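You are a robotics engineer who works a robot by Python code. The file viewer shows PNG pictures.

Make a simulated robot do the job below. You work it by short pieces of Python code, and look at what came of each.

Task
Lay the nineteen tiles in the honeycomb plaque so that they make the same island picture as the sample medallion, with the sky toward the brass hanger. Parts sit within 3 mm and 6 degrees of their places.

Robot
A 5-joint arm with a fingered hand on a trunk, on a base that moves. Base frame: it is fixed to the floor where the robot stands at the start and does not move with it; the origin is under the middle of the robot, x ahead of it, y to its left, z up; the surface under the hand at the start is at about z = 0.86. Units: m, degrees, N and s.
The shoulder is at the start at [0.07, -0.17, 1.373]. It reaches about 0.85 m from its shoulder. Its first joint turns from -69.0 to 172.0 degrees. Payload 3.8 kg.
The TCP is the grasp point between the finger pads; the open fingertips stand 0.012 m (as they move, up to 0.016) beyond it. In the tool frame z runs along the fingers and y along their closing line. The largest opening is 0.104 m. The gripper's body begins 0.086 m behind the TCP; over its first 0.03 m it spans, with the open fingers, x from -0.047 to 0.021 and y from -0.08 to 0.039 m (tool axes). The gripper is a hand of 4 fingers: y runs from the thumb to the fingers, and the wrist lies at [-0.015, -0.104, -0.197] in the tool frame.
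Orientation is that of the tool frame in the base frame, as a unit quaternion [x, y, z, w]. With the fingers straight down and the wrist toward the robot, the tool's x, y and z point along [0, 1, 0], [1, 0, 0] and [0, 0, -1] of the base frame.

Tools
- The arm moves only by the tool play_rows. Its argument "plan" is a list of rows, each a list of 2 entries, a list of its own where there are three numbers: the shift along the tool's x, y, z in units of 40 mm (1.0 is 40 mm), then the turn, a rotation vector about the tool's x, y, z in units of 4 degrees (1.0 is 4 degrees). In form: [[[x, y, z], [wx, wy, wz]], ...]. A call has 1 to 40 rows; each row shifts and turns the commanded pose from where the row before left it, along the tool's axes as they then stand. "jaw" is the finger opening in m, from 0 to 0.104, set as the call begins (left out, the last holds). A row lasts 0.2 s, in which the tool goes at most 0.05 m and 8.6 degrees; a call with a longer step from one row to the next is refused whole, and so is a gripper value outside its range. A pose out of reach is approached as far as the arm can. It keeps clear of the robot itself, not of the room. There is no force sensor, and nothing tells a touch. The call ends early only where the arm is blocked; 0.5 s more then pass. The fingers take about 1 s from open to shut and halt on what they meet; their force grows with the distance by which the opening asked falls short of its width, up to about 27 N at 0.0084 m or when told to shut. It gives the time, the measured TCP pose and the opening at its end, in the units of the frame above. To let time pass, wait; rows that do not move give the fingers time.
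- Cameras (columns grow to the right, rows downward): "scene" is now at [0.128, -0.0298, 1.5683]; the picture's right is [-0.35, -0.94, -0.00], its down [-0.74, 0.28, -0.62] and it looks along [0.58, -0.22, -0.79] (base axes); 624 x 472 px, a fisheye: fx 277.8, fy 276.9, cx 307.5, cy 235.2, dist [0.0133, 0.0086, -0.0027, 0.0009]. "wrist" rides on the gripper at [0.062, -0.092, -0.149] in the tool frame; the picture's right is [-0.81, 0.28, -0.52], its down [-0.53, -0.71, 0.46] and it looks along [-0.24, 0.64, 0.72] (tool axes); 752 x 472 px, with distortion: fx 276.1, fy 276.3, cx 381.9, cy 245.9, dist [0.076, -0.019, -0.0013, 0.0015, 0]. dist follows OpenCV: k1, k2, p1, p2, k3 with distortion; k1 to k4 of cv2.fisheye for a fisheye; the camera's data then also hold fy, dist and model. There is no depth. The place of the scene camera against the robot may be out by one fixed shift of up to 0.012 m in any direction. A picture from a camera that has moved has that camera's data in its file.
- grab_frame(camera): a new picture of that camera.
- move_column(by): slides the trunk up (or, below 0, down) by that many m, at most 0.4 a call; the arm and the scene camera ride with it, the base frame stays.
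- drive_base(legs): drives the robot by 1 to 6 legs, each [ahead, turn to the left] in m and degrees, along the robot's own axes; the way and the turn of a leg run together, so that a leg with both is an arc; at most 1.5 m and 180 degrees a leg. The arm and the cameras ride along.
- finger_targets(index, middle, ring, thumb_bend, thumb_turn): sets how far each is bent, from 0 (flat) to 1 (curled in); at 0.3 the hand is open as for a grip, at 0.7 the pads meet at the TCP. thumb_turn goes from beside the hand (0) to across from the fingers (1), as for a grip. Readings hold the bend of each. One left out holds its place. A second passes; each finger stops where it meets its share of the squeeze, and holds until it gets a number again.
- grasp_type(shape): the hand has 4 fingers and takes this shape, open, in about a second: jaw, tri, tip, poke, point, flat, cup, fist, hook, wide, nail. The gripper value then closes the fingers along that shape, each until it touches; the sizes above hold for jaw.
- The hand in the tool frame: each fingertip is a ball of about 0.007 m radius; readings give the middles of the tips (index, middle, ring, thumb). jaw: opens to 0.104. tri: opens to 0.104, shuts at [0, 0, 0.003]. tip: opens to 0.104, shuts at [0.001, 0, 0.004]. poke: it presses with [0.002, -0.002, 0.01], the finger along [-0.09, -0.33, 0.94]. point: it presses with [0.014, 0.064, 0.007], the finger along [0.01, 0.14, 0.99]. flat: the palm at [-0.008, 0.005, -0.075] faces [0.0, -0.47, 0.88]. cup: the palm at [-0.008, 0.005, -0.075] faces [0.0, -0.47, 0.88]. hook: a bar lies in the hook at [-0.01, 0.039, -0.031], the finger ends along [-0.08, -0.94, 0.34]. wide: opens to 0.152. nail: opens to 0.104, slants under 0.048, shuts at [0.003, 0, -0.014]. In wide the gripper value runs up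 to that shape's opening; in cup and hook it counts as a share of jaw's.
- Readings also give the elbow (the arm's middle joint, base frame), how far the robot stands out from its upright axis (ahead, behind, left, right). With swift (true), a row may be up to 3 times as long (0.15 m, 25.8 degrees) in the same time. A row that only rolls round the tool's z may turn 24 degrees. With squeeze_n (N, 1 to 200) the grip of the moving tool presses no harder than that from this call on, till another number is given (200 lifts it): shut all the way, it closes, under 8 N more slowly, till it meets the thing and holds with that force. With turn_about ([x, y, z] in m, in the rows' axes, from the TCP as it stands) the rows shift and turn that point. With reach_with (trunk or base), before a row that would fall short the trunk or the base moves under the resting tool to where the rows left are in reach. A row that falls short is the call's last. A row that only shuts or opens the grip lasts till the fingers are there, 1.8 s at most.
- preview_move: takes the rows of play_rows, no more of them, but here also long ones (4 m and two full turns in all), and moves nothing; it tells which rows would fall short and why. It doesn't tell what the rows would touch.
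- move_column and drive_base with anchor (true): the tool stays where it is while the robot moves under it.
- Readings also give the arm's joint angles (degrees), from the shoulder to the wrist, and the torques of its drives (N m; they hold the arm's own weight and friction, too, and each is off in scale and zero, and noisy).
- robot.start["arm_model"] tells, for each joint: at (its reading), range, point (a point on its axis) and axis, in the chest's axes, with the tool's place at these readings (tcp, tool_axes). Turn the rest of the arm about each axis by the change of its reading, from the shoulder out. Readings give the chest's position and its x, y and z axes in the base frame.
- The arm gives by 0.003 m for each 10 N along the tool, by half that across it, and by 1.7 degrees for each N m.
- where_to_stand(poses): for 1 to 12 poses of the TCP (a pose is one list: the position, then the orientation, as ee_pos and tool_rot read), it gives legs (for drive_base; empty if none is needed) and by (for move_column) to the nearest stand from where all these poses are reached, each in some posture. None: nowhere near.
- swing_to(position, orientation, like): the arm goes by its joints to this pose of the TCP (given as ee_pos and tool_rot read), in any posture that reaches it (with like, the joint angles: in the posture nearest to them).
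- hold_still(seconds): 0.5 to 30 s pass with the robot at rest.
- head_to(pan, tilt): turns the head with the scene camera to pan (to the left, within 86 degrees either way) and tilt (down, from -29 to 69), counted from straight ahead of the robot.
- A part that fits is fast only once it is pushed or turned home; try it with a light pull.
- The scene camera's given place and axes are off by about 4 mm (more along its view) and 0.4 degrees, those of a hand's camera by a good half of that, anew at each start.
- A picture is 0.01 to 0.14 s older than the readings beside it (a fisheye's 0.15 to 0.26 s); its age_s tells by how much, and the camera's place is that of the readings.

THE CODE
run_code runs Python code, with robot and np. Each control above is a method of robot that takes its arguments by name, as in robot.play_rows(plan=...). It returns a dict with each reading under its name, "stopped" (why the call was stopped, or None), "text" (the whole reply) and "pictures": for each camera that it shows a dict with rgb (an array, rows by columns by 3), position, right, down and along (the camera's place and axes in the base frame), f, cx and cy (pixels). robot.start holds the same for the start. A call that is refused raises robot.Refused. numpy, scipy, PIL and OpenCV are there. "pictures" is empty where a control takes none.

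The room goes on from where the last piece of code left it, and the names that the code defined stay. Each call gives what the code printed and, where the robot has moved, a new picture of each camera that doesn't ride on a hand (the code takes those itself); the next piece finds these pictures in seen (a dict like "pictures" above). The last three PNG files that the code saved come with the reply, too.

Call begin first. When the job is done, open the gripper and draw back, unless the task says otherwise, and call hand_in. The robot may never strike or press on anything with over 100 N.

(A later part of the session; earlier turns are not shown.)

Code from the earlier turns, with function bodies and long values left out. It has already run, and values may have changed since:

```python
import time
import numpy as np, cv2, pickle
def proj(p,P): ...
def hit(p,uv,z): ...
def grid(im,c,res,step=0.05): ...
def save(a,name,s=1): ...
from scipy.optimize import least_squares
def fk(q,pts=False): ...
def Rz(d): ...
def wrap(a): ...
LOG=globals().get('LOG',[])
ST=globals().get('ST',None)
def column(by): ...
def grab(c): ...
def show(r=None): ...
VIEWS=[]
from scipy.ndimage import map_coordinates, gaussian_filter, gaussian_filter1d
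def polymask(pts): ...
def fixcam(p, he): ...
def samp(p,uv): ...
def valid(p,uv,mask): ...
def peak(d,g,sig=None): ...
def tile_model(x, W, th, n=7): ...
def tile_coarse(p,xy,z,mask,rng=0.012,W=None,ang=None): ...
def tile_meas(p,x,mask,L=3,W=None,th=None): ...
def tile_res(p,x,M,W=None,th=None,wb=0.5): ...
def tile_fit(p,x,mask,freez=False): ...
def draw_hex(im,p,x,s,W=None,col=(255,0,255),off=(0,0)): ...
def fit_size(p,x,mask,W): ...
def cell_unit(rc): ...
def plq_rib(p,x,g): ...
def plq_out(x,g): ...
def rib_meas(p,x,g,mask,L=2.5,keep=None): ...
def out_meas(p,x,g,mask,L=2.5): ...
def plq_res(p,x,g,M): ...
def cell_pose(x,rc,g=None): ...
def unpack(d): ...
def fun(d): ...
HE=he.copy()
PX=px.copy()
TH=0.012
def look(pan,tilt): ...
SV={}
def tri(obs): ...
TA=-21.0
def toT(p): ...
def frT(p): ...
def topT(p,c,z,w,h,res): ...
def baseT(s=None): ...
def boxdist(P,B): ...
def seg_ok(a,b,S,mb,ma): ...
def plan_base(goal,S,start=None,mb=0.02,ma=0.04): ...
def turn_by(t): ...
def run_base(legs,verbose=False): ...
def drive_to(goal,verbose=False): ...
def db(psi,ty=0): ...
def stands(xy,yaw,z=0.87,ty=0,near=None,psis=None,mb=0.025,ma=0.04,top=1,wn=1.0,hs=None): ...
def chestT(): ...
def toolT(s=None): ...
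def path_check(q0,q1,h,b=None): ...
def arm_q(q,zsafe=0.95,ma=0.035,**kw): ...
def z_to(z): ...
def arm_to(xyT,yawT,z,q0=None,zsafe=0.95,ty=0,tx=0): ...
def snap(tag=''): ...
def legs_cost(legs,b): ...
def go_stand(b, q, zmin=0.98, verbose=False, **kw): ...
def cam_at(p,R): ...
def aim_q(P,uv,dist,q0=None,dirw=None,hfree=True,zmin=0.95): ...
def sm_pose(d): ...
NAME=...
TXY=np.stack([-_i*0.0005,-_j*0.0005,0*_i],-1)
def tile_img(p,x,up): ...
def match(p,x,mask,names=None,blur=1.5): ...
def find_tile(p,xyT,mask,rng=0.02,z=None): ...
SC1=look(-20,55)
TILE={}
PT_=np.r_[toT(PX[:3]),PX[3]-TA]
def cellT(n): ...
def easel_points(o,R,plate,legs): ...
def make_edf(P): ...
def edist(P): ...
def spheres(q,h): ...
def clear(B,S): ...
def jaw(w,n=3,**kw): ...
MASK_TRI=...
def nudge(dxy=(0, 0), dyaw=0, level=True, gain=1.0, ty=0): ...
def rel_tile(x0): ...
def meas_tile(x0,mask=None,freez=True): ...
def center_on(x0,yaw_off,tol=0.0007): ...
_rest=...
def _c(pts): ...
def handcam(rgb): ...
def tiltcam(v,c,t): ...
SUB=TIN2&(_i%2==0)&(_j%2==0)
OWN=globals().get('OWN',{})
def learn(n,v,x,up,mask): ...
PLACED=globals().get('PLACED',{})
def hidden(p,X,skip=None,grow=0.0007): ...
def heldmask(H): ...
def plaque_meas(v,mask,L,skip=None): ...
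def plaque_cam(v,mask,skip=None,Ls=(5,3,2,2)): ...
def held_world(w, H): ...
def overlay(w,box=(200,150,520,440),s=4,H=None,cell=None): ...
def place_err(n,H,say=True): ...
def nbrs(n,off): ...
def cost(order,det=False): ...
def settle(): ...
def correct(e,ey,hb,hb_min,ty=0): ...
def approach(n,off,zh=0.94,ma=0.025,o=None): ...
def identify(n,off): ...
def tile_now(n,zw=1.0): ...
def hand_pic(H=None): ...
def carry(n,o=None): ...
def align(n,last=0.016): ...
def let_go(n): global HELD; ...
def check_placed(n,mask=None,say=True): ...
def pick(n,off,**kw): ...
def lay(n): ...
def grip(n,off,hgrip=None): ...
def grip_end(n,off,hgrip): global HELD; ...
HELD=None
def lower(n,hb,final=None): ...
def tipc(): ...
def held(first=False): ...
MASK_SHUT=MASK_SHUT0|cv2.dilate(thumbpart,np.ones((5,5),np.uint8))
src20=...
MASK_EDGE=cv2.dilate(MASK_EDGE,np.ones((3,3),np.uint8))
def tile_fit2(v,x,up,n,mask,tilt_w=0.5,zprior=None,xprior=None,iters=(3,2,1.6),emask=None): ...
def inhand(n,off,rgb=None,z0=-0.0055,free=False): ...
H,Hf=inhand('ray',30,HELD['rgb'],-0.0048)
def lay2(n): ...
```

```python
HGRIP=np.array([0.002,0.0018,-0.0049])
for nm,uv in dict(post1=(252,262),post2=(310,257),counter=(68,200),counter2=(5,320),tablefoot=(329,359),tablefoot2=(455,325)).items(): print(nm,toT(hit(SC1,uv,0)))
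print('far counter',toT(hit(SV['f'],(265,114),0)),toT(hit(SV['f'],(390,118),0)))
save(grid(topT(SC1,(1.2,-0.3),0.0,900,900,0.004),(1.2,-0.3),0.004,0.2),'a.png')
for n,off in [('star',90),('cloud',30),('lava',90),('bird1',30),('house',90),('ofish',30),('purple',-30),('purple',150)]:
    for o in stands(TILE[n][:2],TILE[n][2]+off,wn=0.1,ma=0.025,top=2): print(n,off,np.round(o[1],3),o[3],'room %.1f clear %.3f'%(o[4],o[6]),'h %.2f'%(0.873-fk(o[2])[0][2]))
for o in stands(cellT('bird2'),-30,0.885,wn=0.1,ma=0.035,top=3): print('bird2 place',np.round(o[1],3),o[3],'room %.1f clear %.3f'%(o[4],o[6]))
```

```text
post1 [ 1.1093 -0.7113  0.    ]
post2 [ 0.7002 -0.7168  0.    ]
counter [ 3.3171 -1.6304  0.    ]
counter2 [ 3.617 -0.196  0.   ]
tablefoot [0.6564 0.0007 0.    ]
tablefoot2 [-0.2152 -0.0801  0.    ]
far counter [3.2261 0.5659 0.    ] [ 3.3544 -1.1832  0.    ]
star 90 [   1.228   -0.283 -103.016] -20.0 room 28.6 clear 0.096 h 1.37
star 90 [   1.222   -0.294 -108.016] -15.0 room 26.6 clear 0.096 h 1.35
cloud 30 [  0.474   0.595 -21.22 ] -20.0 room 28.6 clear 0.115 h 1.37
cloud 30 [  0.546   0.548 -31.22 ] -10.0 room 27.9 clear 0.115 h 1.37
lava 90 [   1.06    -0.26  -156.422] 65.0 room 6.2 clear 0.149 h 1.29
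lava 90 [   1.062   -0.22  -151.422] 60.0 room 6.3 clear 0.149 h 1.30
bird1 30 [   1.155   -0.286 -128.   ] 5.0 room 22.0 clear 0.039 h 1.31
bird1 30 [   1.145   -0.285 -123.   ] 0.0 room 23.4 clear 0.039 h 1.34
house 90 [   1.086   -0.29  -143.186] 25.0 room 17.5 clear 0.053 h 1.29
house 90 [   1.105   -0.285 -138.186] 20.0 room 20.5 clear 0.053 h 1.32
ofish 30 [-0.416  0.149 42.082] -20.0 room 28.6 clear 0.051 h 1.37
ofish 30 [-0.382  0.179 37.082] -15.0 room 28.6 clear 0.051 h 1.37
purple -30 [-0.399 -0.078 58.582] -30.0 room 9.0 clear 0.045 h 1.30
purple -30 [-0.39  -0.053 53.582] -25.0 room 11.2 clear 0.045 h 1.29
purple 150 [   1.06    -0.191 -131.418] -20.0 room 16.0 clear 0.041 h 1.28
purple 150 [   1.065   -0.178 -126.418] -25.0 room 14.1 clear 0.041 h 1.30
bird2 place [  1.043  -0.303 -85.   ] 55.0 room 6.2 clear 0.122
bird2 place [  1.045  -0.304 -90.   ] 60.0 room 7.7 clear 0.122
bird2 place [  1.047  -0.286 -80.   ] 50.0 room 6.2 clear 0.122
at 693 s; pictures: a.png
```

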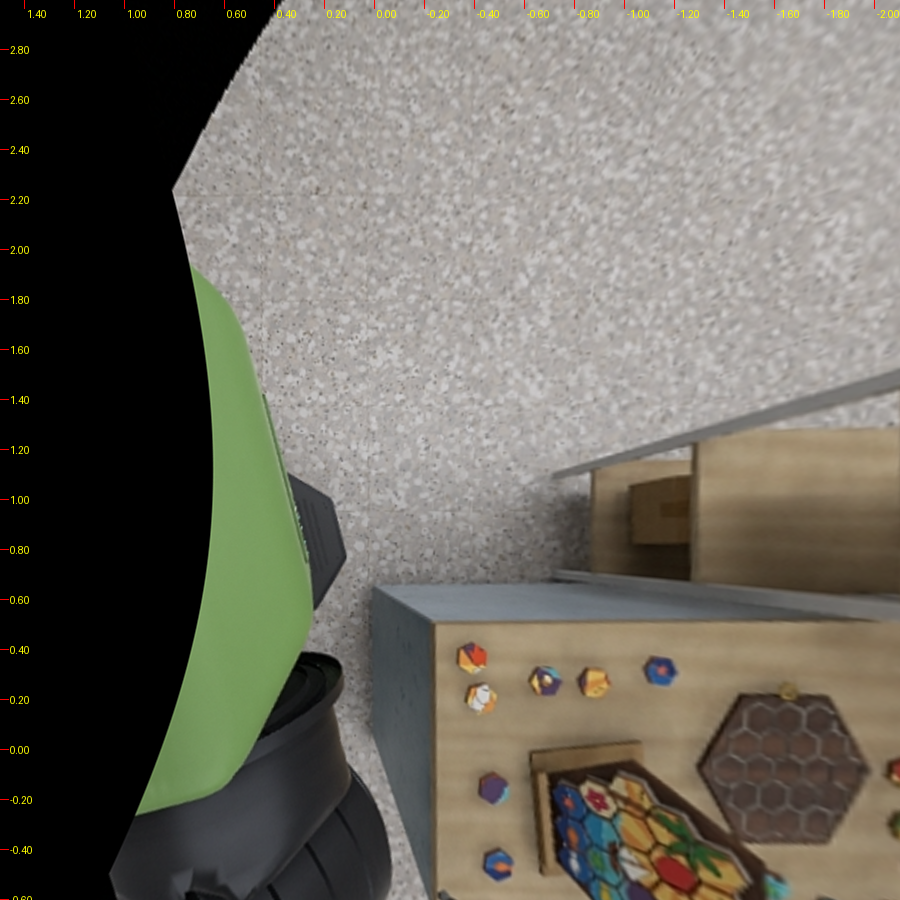

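```python
t=time.time(); pick('star',90); save(hand_pic(),'a.png'); print(time.time()-t); show()
```

```text
stand [   1.228   -0.283 -103.016] psi -20.0 room 28.6 clear 0.096
seen [ 0.5721 -0.4215  0.8677] 10.8 0.27 33 [(0.46, 'star', 144.8), (1.44, 'star', -155.2), (1.52, 'star', 84.8)]
  pick err [0.2 2.4] yaw -0.6 z tile 0.8679 [   0.45   38.      0.14 1636.  ]
  pick err [-1.7 -1.3] yaw 0.4 z tile 0.8674 [   0.47   40.      0.13 1703.  ]
  pick err [0.4 0.5] yaw 0.5 z tile 0.8673 [   0.47   39.      0.14 1689.  ]
  at grip [ 3.5  3.6 -6.5] z 0.8737 tq -0.12
  at grip [ 1.9  1.4 -3.7] z 0.8718 tq -0.04
  at grip [ 0.8  2.3 -5.6] z 0.8733 tq -0.03
  in hand [ 0.  -2.4 -5.9] 0.0 [   0.35   31.      0.14 1283.  ] | free [-0.2 -2.3 -5.6] [ 0.5 -0.6] open 0.0462 tipc -2.6
65.85928392410278
t 751.5 pos [0.9482, -0.3517, 0.9159] yaw -146.7 z [ 0.002 -0.001 -1.   ] q [-51.9  76.5  80.2  -4.   94.6] chest [1.6046, -0.4555, 1.4122] base [1.6082, -0.4563, -124.3] open 0.0462
at 751 s; pictures: scene, a.png
```

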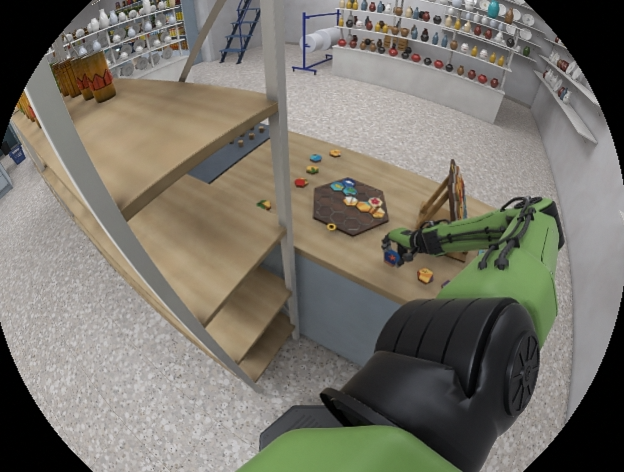

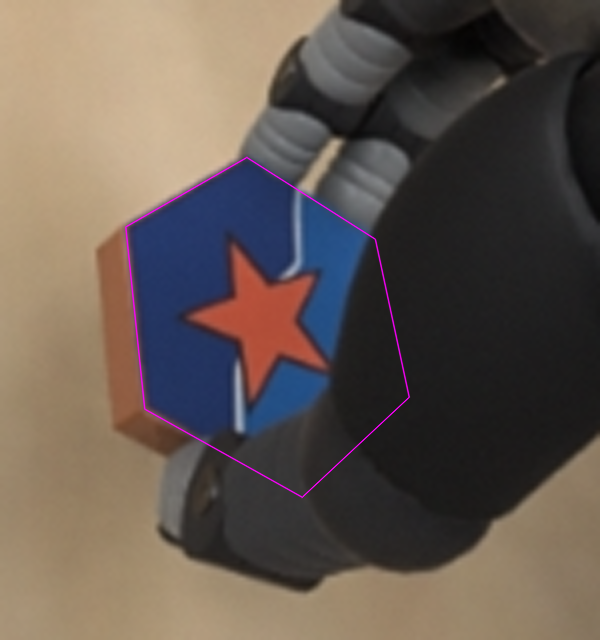

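```python
t=time.time(); lay('star'); print(time.time()-t)
```

```text
stand [-0.389 -0.65  64.845] psi 25.0 room 22.0 clear 0.139
  in hand [ 0.4 -3.8 -6.7] 0.0 [   0.33   30.      0.16 1235.  ] | free [ 0.1 -3.6 -6.2] [ 0.5 -0.3] open 0.0447 tipc -1.8
  err [-4.5  3.5] yaw -0.2 bottom 52.3 tilt [-0.2 -0.3] z 0.9403 cam [ 0.9  1.8 -1.5  0.1  0.1 -0.1] (0.32, 113, 18, 83) tq 0.22
  err [ 0.5 -0.4] yaw -0.3 bottom 47.8 tilt [-0.1 -0.2] z 0.9358 cam [-0.5  1.2 -1.8 -0.   0.1 -0.2] (0.31, 105, 15, 79) tq 0.26
  err [ 0.3 -0.8] yaw -0.3 bottom 17.5 tilt [ 0.  -0.3] z 0.9052 cam [ 1.2  1.4 -1.4  0.1 -0.1 -0. ] (0.31, 74, 5, 79) tq 0.23
  err [-0.   0.4] yaw -0.3 bottom 17.9 tilt [ 0.1 -0.3] z 0.9059 cam [ 0.9  1.7 -1.2  0.1 -0.1 -0. ] (0.33, 75, 5, 81) tq 0.26
  err [0.2 0. ] yaw -0.2 bottom 9.1 tilt [-0.1 -0.3] z 0.8965 cam [ 2.2 -0.3 -2.3  0.2  0.  -0. ] (0.33, 66, 5, 73) tq 0.27
  err [0.4 0.2] yaw -0.2 bottom 6.1 tilt [-0.1 -0.3] z 0.8929 cam [ 2.2  1.  -1.7  0.2 -0.   0.1] (0.32, 63, 5, 73) tq 0.22
  err [-0.5  0.3] yaw -0.3 bottom 2.3 tilt [-0.  -0.3] z 0.8892 cam [ 0.2  1.9 -2.3  0.3 -0.  -0.1] (0.31, 60, 5, 71) tq 0.2
star free: off [-1.4 -1.7  3.7] turn 0.2 tilt [ 0.2 -0.1] [   0.22   43.      0.18 1548.  ] | flat: off [ 0.2 -0.5] turn -0.0 [   0.61   43.      0.17 1549.  ] cam [ 0.6  2.8 -1.2  0.1  0.  -0.1] (0.29, 111, 28, 84)
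95.66016697883606
at 808 s; pictures: scene, lay_star.png
```

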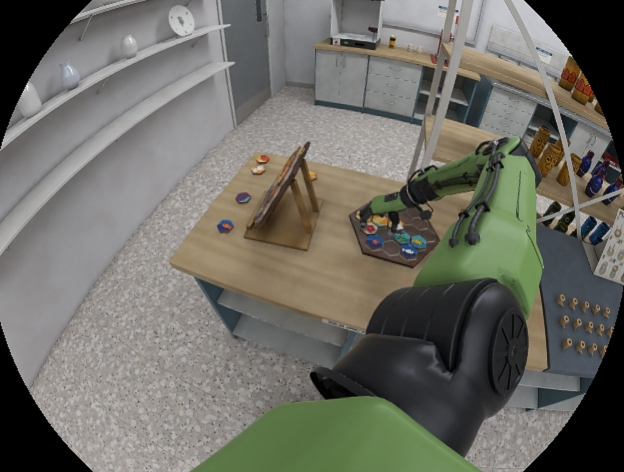

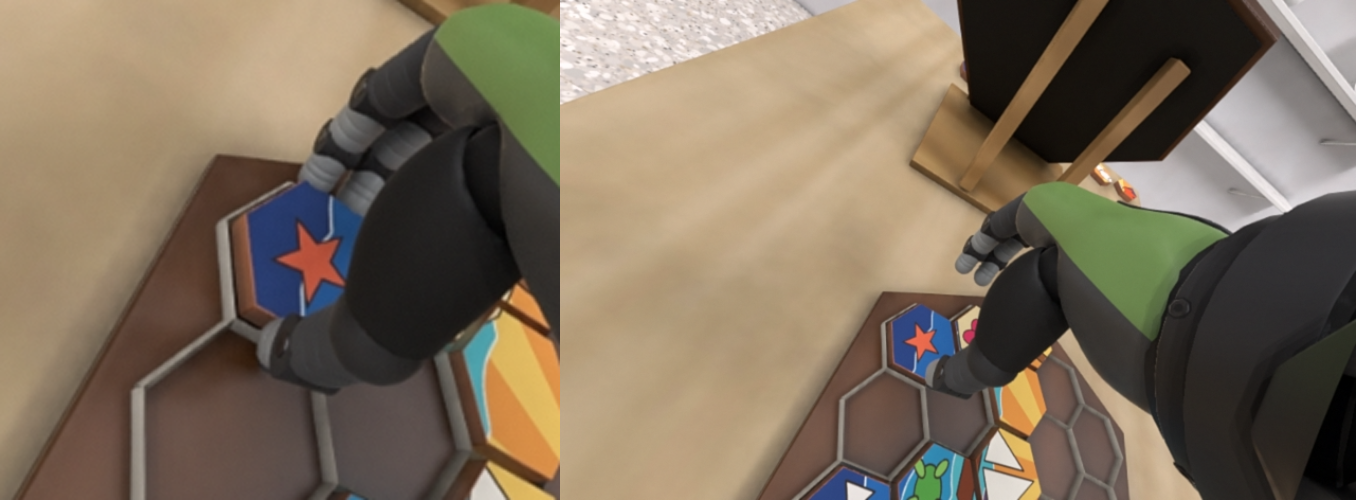

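```python
src21=r'''
def multi_fit(n,ws,mask):
    # joint pose of one tile from several fixed cameras (edges + own picture)
    c=cell_pose(PX,NAME[n]); x=PLACED[n][:3].copy(); up=PLACED[n][3]; t=np.zeros(2); tpl,tok=OWN[n]; tb=np.log(np.clip(tpl,0,None)+15)
    for w in ws:
        if 'lg' not in w: w['lg']=np.log(gaussian_filter(w['rgb'].astype(np.float32),(0.6,0.6,0))+15); w['flt']=w['rgb'].astype(np.float32)
    for L in (3,2,1.6):
        D=[]
        for w in ws:
            vt=tiltcam(w,x,t); a,b=tile_meas(vt,np.r_[x,up+30],mask,L); M=(a,(b[0],b[1],b[2]&False))
            ok=SUB&tok&valid(w,proj(vt,x+TXY@Rz(up).T),mask); P=TXY[ok]
            if len(P)<500: continue
            u,w_=P[:,0]*40,P[:,1]*40; Bq=np.linalg.qr(np.stack([u**i*w_**j for i in range(5) for j in range(5-i)],1))[0]
            vb=dict(w); vb['flt']=w['lg']; D.append((vb,M,P,tb[ok],Bq))
        if not D: return None
        def f(d):
            xx=x+d[:3]/1000; out=[(t+d[4:6])*0.1]
            for vb,M,P,b,Bq in D:
                vt=tiltcam(vb,xx,t+d[4:6]); out.append(tile_res(vt,np.r_[xx,up+d[3]+30],M))
                r=samp(vb,proj(vt,xx+P@Rz(up+d[3]).T))-b; r=r-r.mean(0); out.append(((r-(Bq@(Bq.T@r.mean(1)))[:,None])*1.5).ravel())
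            return np.concatenate(out)
        s=least_squares(f,np.zeros(6),loss='soft_l1',f_scale=0.3,jac=lambda d: np.stack([(f(d+e*0.1)-f(d-e*0.1))/0.2 for e in np.eye(6)],1),max_nfev=8)
        x=x+s.x[:3]/1000; up+=s.x[3]; t=t+s.x[4:6]
    return (x-c-[0,0,TH])*1000,float(wrap(up-PX[3])),t,len(D)
MASK_ANY=MASK_TRI|MASK_SHUT
def survey(n,poses):
    ws=[]
    for xy,yw,z in poses:
        try: arm_to(xy,yw,z,zsafe=0.925)
        except RuntimeError as ex: print(ex); continue
        w,d,q=plaque_cam(snap('survey'),MASK_ANY,skip=n); ws.append(w); print('view',np.round(toT(w['position']),3),np.round(d,1),q)
    return ws
'''
open('h21.py','w').write(src21); exec(src21)
w0=plaque_cam(fixcam(VIEWS[-1],HE),MASK_ANY,skip='star')[0]
ws=[w0]+survey('star',[((0.33,-0.69),45,0.93),((0.27,-0.62),30,0.94),((0.33,-0.66),80,0.94)])
for n in PLACED: print(n,multi_fit(n,ws,MASK_ANY))
save(np.vstack([np.hstack([w['rgb'] for w in ws[:2]]),np.hstack([w['rgb'] for w in (ws+ws)[2:4]])]),'a.png')
```

```text
view [ 0.22  -0.714  1.077] [-0.2 -0.4  0.6  0.1  0.3 -0.1] (0.41, 125, 82, 206)
view [ 0.159 -0.618  1.086] [-1.3  1.9 -0.4  0.2  0.2 -0.2] (0.31, 76, 38, 135)
view [ 0.255 -0.746  1.085] [-1.3  3.5  1.1  0.4  0.7  0. ] (0.34, 145, 59, 125)
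sail (array([-2.0691, -0.2263,  2.656 ]), 0.6591998996498774, array([0.1783, 0.6018]), 2)
wfish (array([ 0.1046,  0.042 , -0.6182]), -0.2042783037105096, array([-0.7429,  0.5994]), 3)
turtle (array([ 0.3618,  0.0021, -0.5468]), 0.6259355817471146, array([ 0.7631, -1.198 ]), 3)
yfish (array([ 0.0726,  0.4612, -0.1193]), 0.12268028670709441, array([ 0.0555, -0.1593]), 2)
trunk (array([-1.1791, -0.2365,  0.9146]), 0.5055818791764466, array([-0.3549, -0.5352]), 2)
ray (array([-3.3036, -0.2803,  2.7257]), 0.37570550744101183, array([-0.0131,  0.0472]), 2)
flower (array([-0.1485, -0.5794,  0.1984]), 0.683317625241699, array([-0.1174, -0.3267]), 3)
star (array([ 0.4259, -0.4038, -0.3322]), 0.6123306170592855, array([ 0.9711, -0.9078]), 4)
at 821 s; pictures: scene, a.png
```

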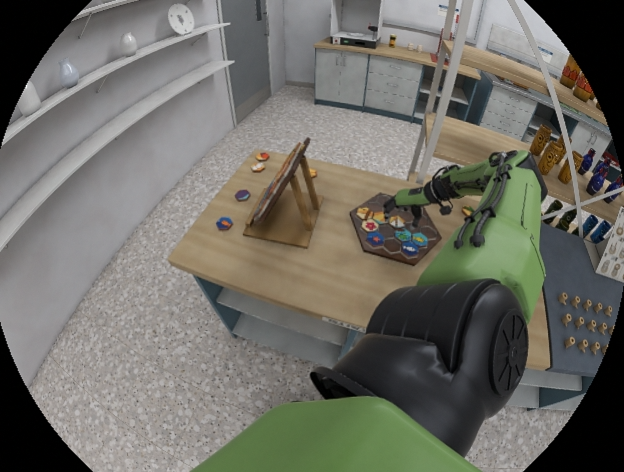

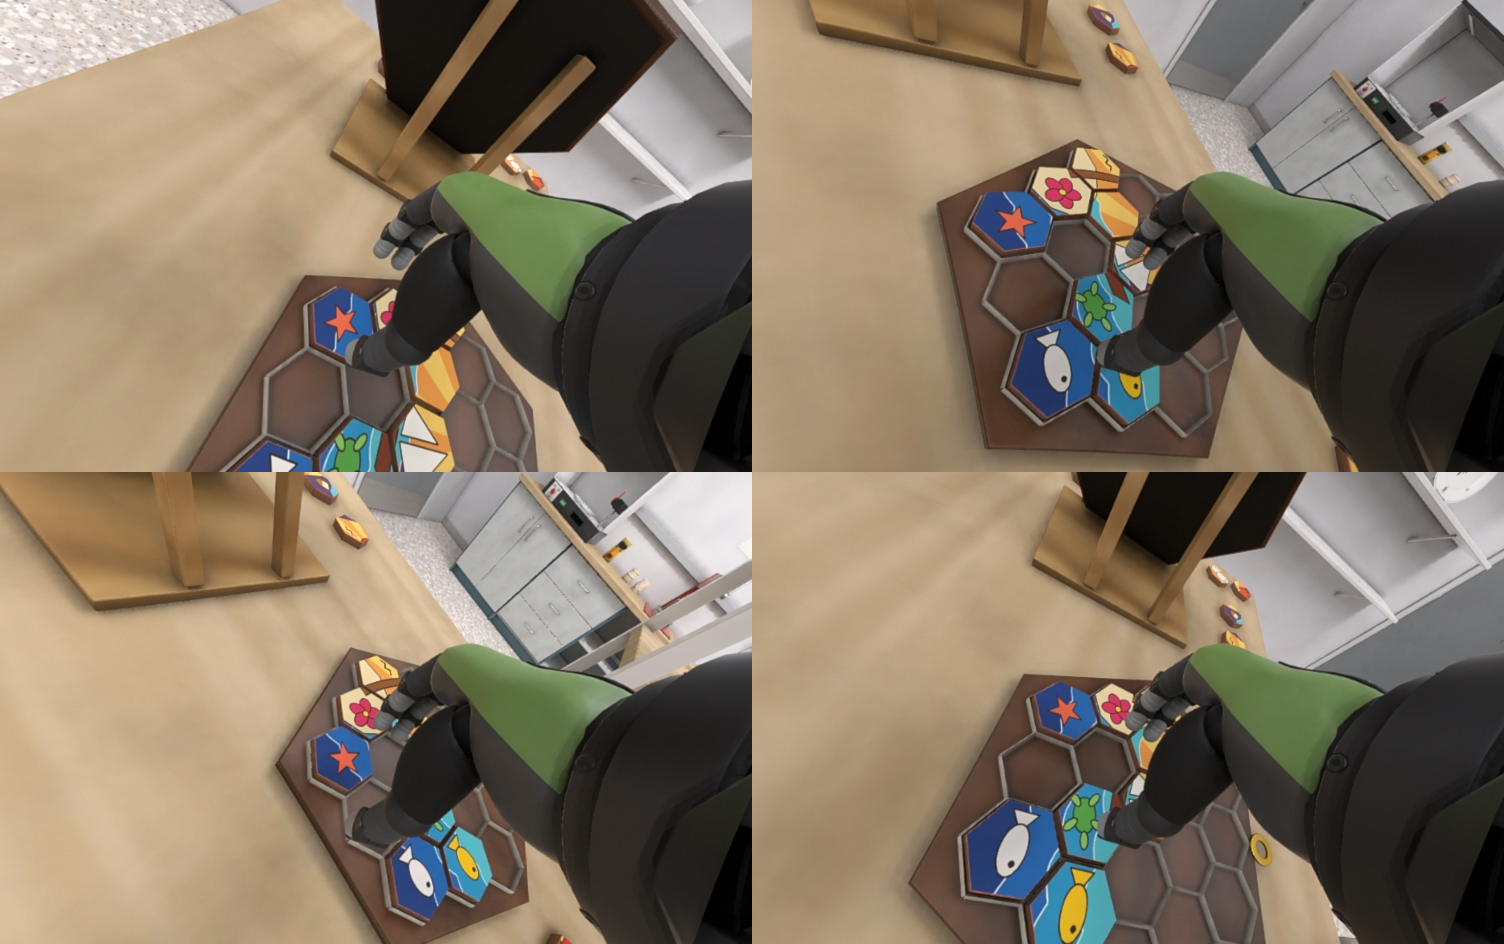

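```python
HGRIP=np.array([0.002,0.0018,-0.0046]); ZGRIP=0.8724
pick('ofish',30); save(hand_pic(),'a.png'); lay('ofish')
```

```text
stand [-0.481  0.095 52.082] psi -30.0 room 19.7 clear 0.051
seen [ 0.1967 -0.1107  0.8677] 12.4 0.41 41 [(0.46, 'ofish', -8.7), (1.79, 'star', -8.7), (1.83, 'yfish', 171.3)]
  pick err [-1.1 -0.7] yaw 0.3 z tile 0.8672 [   0.4    42.      0.13 1778.  ]
  pick err [-0.4 -2.9] yaw 0.3 z tile 0.8670 [   0.39   41.      0.13 1771.  ]
  pick err [-0.5  2. ] yaw 0.3 z tile 0.8663 [   0.43   44.      0.12 1872.  ]
  pick err [ 0.7 -0.3] yaw 0.2 z tile 0.8670 [   0.39   42.      0.13 1804.  ]
  at grip [ 2.7  0.1 -5.1] z 0.8721 tq -0.08
  in hand [ 1.4  1.2 -5. ] -0.3 [   0.28   34.      0.14 1411.  ] | free [ 0.9  1.4 -4.3] [1.  0.6] open 0.0467 tipc -1.5
stand [-0.393 -0.506 54.845] psi -25.0 room 24.6 clear 0.220
  in hand [ 2.  -0.8 -4.8] -0.2 [   0.49   33.      0.15 1309.  ] | free [ 2.1 -0.8 -4.9] [0.1 0.9] open 0.0455 tipc -1.1
  err [-2.2 -0.2] yaw 0.2 bottom 52.8 tilt [-0.  0.] z 0.9403 cam [-1.8  0.4  0.3  0.3  0.3 -0. ] (0.27, 99, 76, 181) tq -0.04
  err [0.4 0.1] yaw 0.3 bottom 50.7 tilt [-0.1 -0. ] z 0.9376 cam [-1.3  0.4  1.3  0.2  0.3 -0.1] (0.26, 94, 76, 181) tq -0.05
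  err [ 0.4 -0.1] yaw 0.2 bottom 17.4 tilt [ 0.  -0.2] z 0.9052 cam [-0.4  0.9  1.2  0.3  0.2 -0.1] (0.29, 84, 72, 185) tq -0.07
  err [0.2 0.3] yaw 0.2 bottom 8.7 tilt [ 0.1 -0.2] z 0.8966 cam [ 0.3  0.7  1.7  0.3  0.2 -0.1] (0.28, 80, 70, 183) tq -0.07
  err [0.  0.6] yaw 0.2 bottom 5.4 tilt [ 0.1 -0.2] z 0.8928 cam [-0.7  0.6  0.6  0.2  0.1  0. ] (0.29, 77, 70, 185) tq -0.05
  err [ 0.6 -0.1] yaw 0.2 bottom 4.6 tilt [ 0.1 -0.2] z 0.8912 cam [ 0.7  0.6  0.9  0.4  0.1 -0. ] (0.29, 76, 69, 185) tq -0.06
ofish free: off [ 0.4 -0.4 -1.9] turn -1.4 tilt [-1.4 -0.3] [   0.36   47.      0.15 1665.  ] | flat: off [-0.5 -0.1] turn -0.8 [   0.41   46.      0.15 1657.  ] cam [-0.9  1.2  1.1  0.2  0.3 -0. ] (0.29, 103, 77, 186)
at 890 s; pictures: scene, a.png, lay_ofish.png
```

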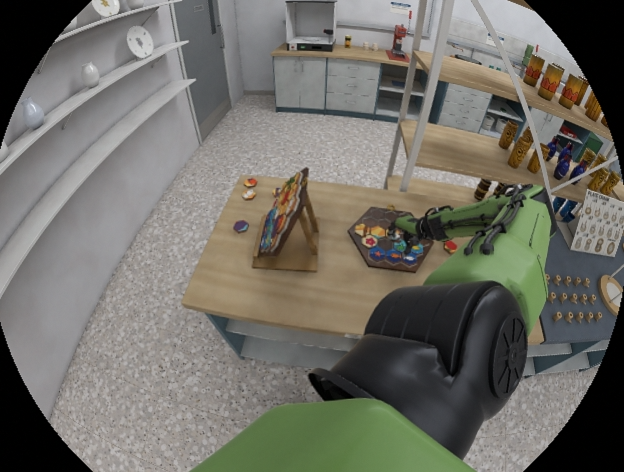

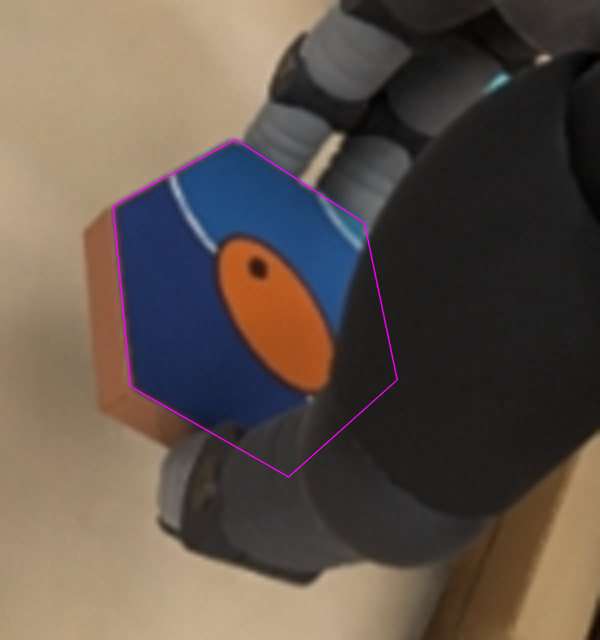

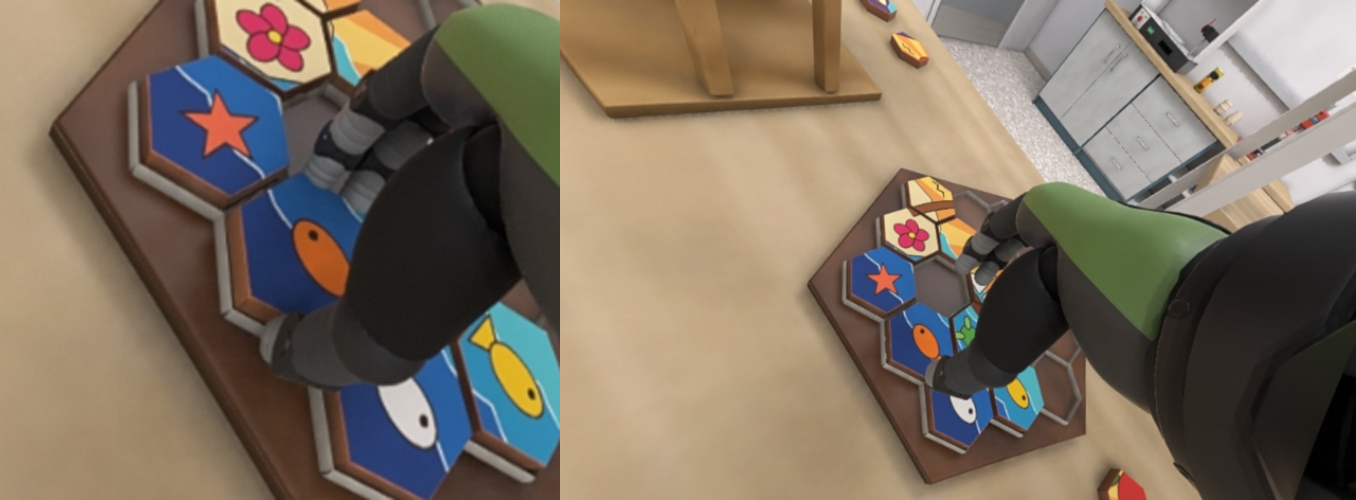

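```python
HG_DEEP=HGRIP.copy(); HG_MID=np.array([0.002,0.0018,-0.006])
HGRIP=HG_MID; ZGRIP=0.8738
pick('sea',90); save(hand_pic(),'a.png')
HGRIP=HG_DEEP; ZGRIP=0.8724
carry('sea'); e,ey,hb,w=align('sea',0.016); save(overlay(w,(220,170,500,420),4,HELD['H'],NAME['sea']),'b.png')
```

```text
stand [-0.396 -0.507 15.377] psi -20.0 room 10.1 clear 0.266
seen [ 0.1882 -0.931   0.8677] 10.7 0.21 33 [(0.37, 'sea', -94.3), (1.97, 'sea', -34.3), (2.01, 'sea', -154.3)]
  pick err [-1.8 -0.5] yaw 0.2 z tile 0.8674 [   0.19   38.      0.09 1713.  ]
  pick err [ 2.  -2.4] yaw 0.3 z tile 0.8676 [   0.18   41.      0.08 1747.  ]
  pick err [-2.1 -0.7] yaw 0.3 z tile 0.8678 [   0.22   40.      0.1  1740.  ]
  pick err [-0.1 -0.2] yaw 0.1 z tile 0.8673 [   0.2   43.     0.1 1792. ]
  at grip [ 3.4  2.3 -5.9] z 0.8739 tq -0.34
  in hand [ 1.5  0.9 -6.5] -0.2 [   0.41   34.      0.11 1452.  ] | free [ 1.4  1.  -6.4] [-0.1  1. ] open 0.0469 tipc -1.1
stand [-0.382 -0.708 69.845] psi 20.0 room 18.5 clear 0.172
  in hand [ 1.7 -0.1 -6.5] -0.1 [   0.41   34.      0.1  1405.  ] | free [ 1.6 -0.  -6.5] [0.6 0.5] open 0.0471 tipc -0.9
  err [0.2 2.1] yaw 0.2 bottom 51.9 tilt [-0.4 -0.6] z 0.9390 cam [ 0.1  3.1 -0.3  0.3  0.5 -0. ] (0.35, 89, 54, 185) tq 0.17
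  err [ 0.3 -0.2] yaw 0.2 bottom 51.2 tilt [-0.4 -0.5] z 0.9393 cam [-1.1  1.7  0.3  0.3  0.5 -0. ] (0.38, 83, 53, 182) tq 0.21
  err [-0.5 -0.1] yaw 0.1 bottom 17.4 tilt [-0.3 -0.6] z 0.9054 cam [-1.5  1.5 -0.8  0.2  0.5 -0. ] (0.39, 70, 48, 184) tq 0.19
at 940 s; pictures: scene, a.png, b.png
```

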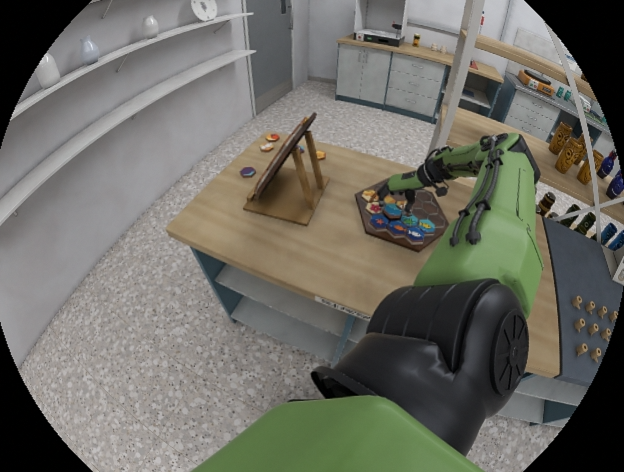

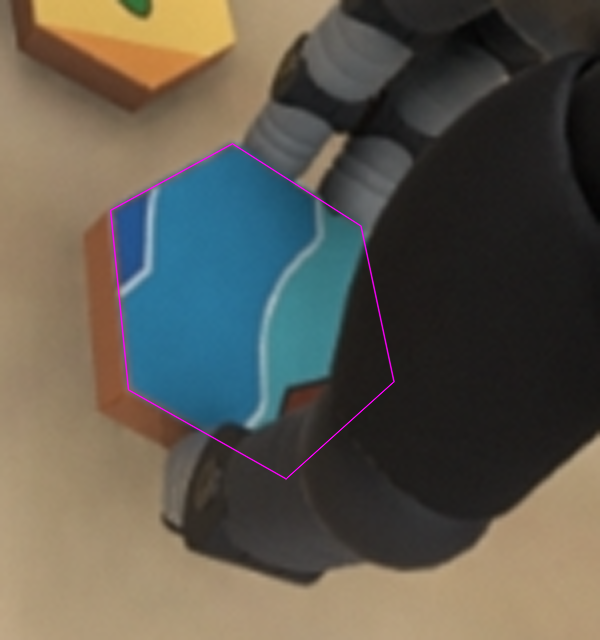

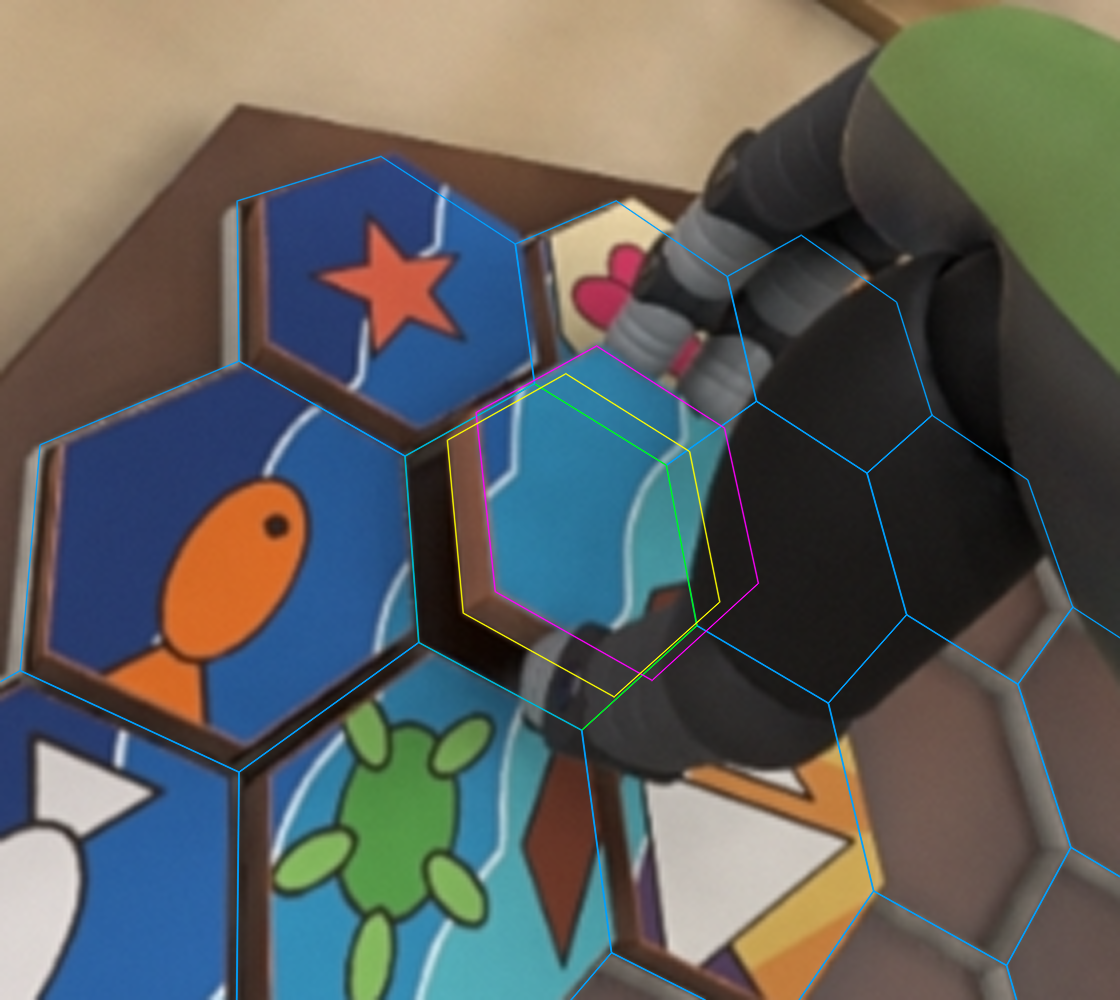

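```python
src22=r'''
def lower_tight(n,hb):
    H=HELD['H']; final=0.0165+H[0][2]; tq0=np.mean([s_['joint torques'] for s_ in LOG[-2:]],0)
    column(final+0.002-hb); settle(); e,ey,hb,w=place_err(n,H)
    for it in range(10):
        dt=np.array(ST['joint torques'])-tq0; touch=abs(dt[5])>0.15
        if np.linalg.norm(e)>0.0007 or abs(ey)>1:
            if touch or hb<final+0.0007: column(0.0015); hb+=0.0015
            correct(e*0.7,ey,hb,final+0.001)
        elif hb>final+0.0007 and not touch: column(final-hb); settle()
        else: break
        e,ey,hb,w=place_err(n,H)
    if np.linalg.norm(e)>0.001 or hb>final+0.002: raise RuntimeError('not ready')
    return w
'''
open('h22.py','w').write(src22); exec(src22)
w1=lower_tight('sea',hb); w=let_go('sea')
save(np.hstack([cv2.resize(w1['rgb'][170:420,220:500],None,fx=3,fy=3,interpolation=cv2.INTER_CUBIC),cv2.resize(w['rgb'][170:420,200:480],None,fx=3,fy=3,interpolation=cv2.INTER_CUBIC)]),'a.png')
```

```text
err [ 0.  -0.4] yaw 0.2 bottom 12.2 tilt [-0.4 -0.5] z 0.9008 cam [ 0.2  1.5 -0.8  0.3  0.5 -0.1] (0.41, 69, 49, 182) tq 0.18
  err [-0.  -0.3] yaw 0.1 bottom 9.9 tilt [-0.4 -0.5] z 0.8978 cam [-0.1  2.  -0.5  0.2  0.4 -0.1] (0.41, 69, 49, 182) tq 0.21
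sea free: off [-0.9 -1.1  1.1] turn 0.8 tilt [1.1 0.2] [   0.27   45.      0.11 1686.  ] | flat: off [-0.5 -0.8] turn 0.6 [   0.4   45.     0.1 1687. ] cam [-0.8  2.1 -0.9  0.2  0.5 -0.1] (0.35, 83, 60, 222)
at 946 s; pictures: scene, a.png
```

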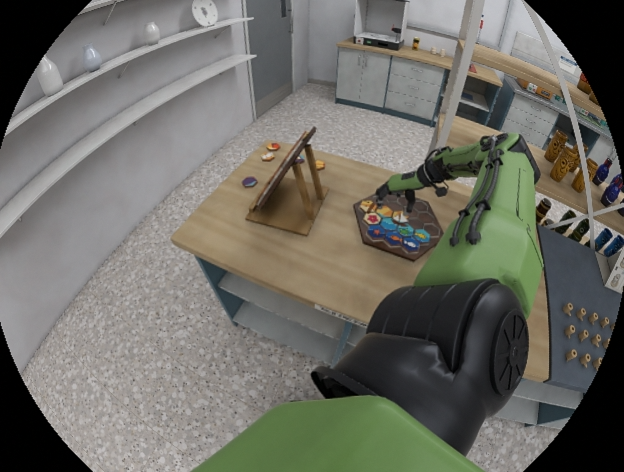

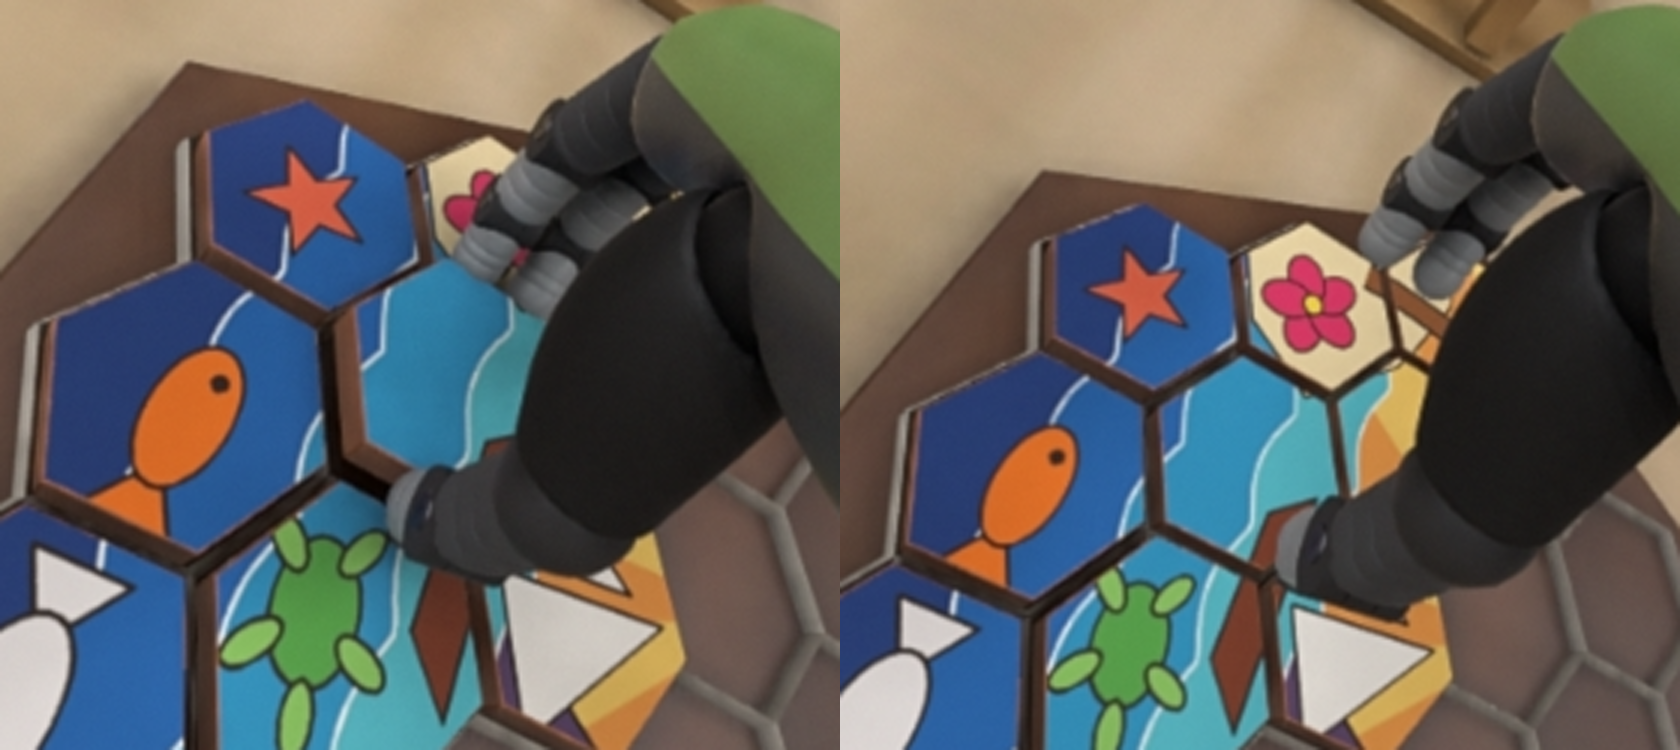

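```python
pick('cloud',30); save(hand_pic(),'a.png')
v=[p for p in VIEWS if p['tag']=='hover cloud'][-1]; save(v['rgb'],'b.png',1.5)
```

```text
stand [  0.474   0.595 -21.22 ] psi -20.0 room 28.6 clear 0.115
seen [ 0.5185 -0.0756  0.8677] 9.7 0.25 33 [(0.39, 'cloud', -74.5), (1.73, 'cloud', 105.5), (2.03, 'ray', -14.5)]
  pick err [-1.2 -1.1] yaw 0.0 z tile 0.8692 [   0.29   39.      0.13 1699.  ]
  pick err [-0.3  0. ] yaw 0.1 z tile 0.8680 [   0.28   40.      0.14 1720.  ]
  at grip [ 1.6  2.  -5.3] z 0.8722 tq -0.1
  in hand [ 1.4 -1.3 -5.8] -0.3 [   0.39   31.      0.13 1317.  ] | free [ 1.2 -1.2 -5.5] [ 0.6 -0.4] open 0.0458 tipc -1.0
at 988 s; pictures: scene, a.png, b.png
```

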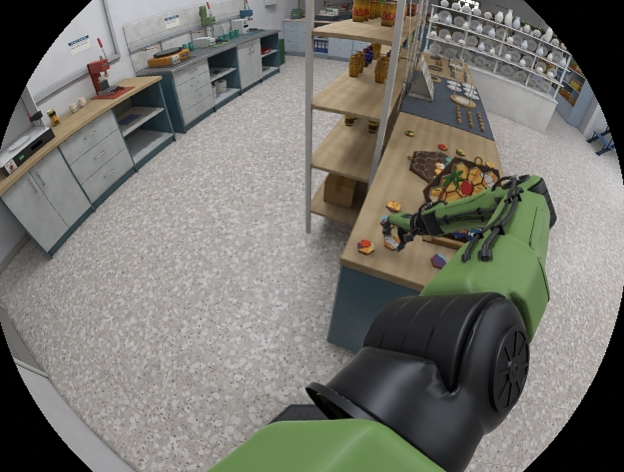

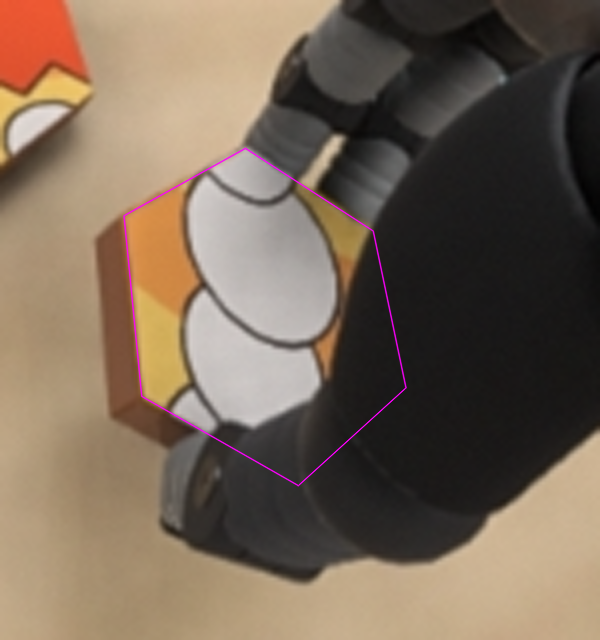

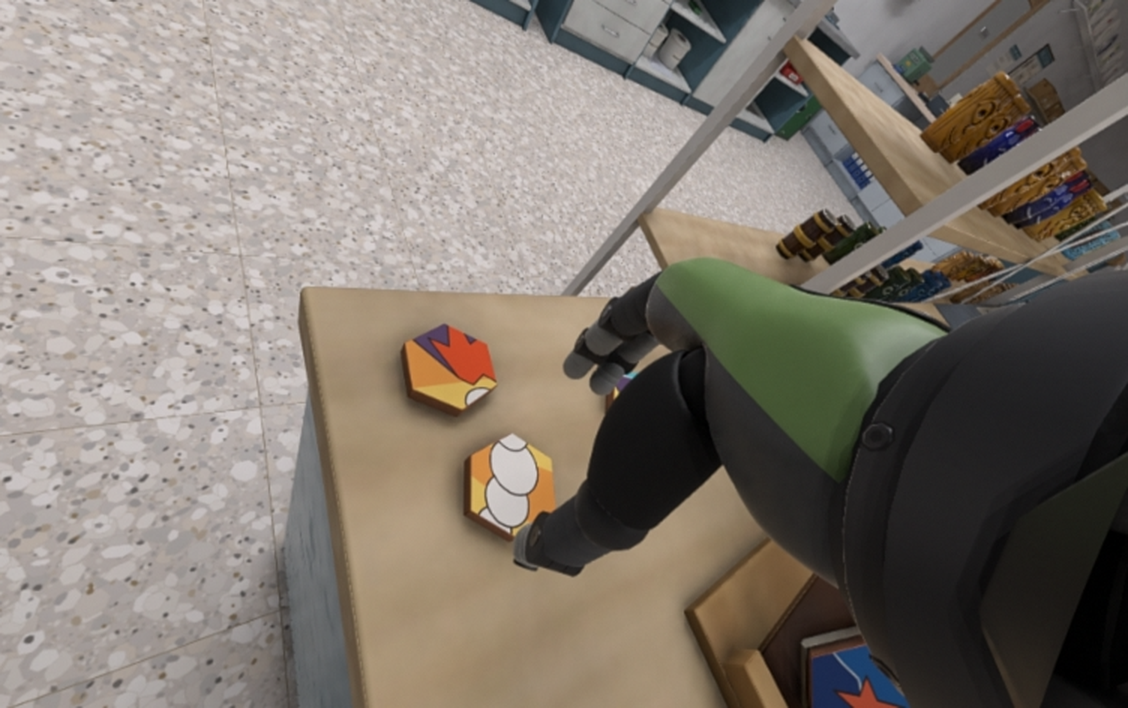

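```python
vv=fixcam(v,HE); x,sc,e,k=find_tile(vv,TILE['lava'][:2],MASK_TRI,z=0.8677); m=match(vv,x,MASK_TRI); print(toT(x[:2]),m[:2]); TILE['lava']=np.r_[toT(x[:2]),wrap(m[0][2]-TA)]
o=stands(cellT('cloud'),PT_[3]+30,0.885,wn=0.15,ma=0.035)[0]; h=0.889-fk(o[2])[0][2]; S=spheres(o[2],h); print(o,h,(S[:11,2]-S[:11,3]).min())
assert (S[:11,2]-S[:11,3]).min()>0.93
carry('cloud',o); lay2('cloud')
```

```text
[ 0.5961 -0.0576] [(0.25566938519477844, 'lava', 156.22527596706442), (1.6901698112487793, 'bird2', -83.77472403293558)]
(np.float64(1.677423049837601), array([-0.358 , -0.6895, 64.8446]), array([-61.4674,  98.5   ,  45.    ,  24.5878, 128.2837]), np.float64(-35.0), np.float64(5.979964262776343), np.float64(3.6848316006522954), np.float64(0.10332912937971385)) 1.2301516812290043 1.0313032181804396
stand [-0.358 -0.689 64.845] psi -35.0 room 6.0 clear 0.103
  in hand [ 1.9 -1.7 -5.8] -1.5 [   0.42   32.      0.14 1295.  ] | free [ 2.  -1.8 -6.2] [ 1.8 -0.2] open 0.0448 tipc -0.9
  err [-3.1  0.2] yaw 1.5 bottom 52.8 tilt [-0.  -0.5] z 0.9394 cam [-0.5 -0.7 -1.1  0.2  0.   0. ] (0.34, 158, 48, 148) tq -0.43
  err [-0.3  0.5] yaw -0.0 bottom 51.4 tilt [-0.  -0.5] z 0.9380 cam [-0.4 -0.9 -0.8  0.2  0.1 -0. ] (0.35, 162, 49, 164) tq -0.38
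  err [0.6 0.5] yaw -0.2 bottom 16.7 tilt [-0.5 -0.3] z 0.9034 cam [-2.1 -1.6 -0.6  0.6  0.4 -0.1] (0.54, 150, 36, 77) tq -0.39
  err [-0.9  0.7] yaw -0.1 bottom 17.0 tilt [ 0.  -0.5] z 0.9046 cam [ 0.7 -0.7 -1.   0.2  0.  -0.1] (0.35, 155, 44, 155) tq -0.4
  err [-0.5 -0.6] yaw -0.1 bottom 15.9 tilt [ 0.1 -0.5] z 0.9027 cam [-0.8 -1.1 -1.2  0.1 -0.  -0. ] (0.37, 152, 43, 155) tq -0.4
  err [-0.1 -0. ] yaw -0.1 bottom 15.6 tilt [ 0.1 -0.5] z 0.9028 cam [ 0.6 -1.1 -1.2  0.1 -0.  -0.1] (0.37, 152, 44, 156) tq -0.37
  err [0.1 0.2] yaw -0.1 bottom 9.1 tilt [ 0.  -0.5] z 0.8954 cam [-0.8 -1.5 -0.2  0.2  0.  -0.1] (0.35, 150, 43, 155) tq -0.38
  err [-0.1  0.5] yaw -0.0 bottom 5.6 tilt [-0.  -0.4] z 0.8925 cam [ 0.3  0.  -0.5  0.2  0.  -0.1] (0.37, 146, 42, 155) tq -0.36
  err [-0.   0.6] yaw -0.1 bottom 3.3 tilt [-0.  -0.4] z 0.8900 cam [ 0.7 -0.8  0.2  0.2 -0.  -0.1] (0.38, 146, 42, 154) tq -0.36
cloud free: off [-1.   0.4  0.6] turn -0.1 tilt [-0.  -0.3] [   0.22   45.      0.17 1657.  ] | flat: off [-0.8  0.3] turn -0.2 [   0.3    45.      0.17 1658.  ] cam [ 0.3 -1.3 -1.2  0.1 -0.  -0. ] (0.35, 160, 57, 168)
at 1038 s; pictures: scene, lay_cloud.png
```

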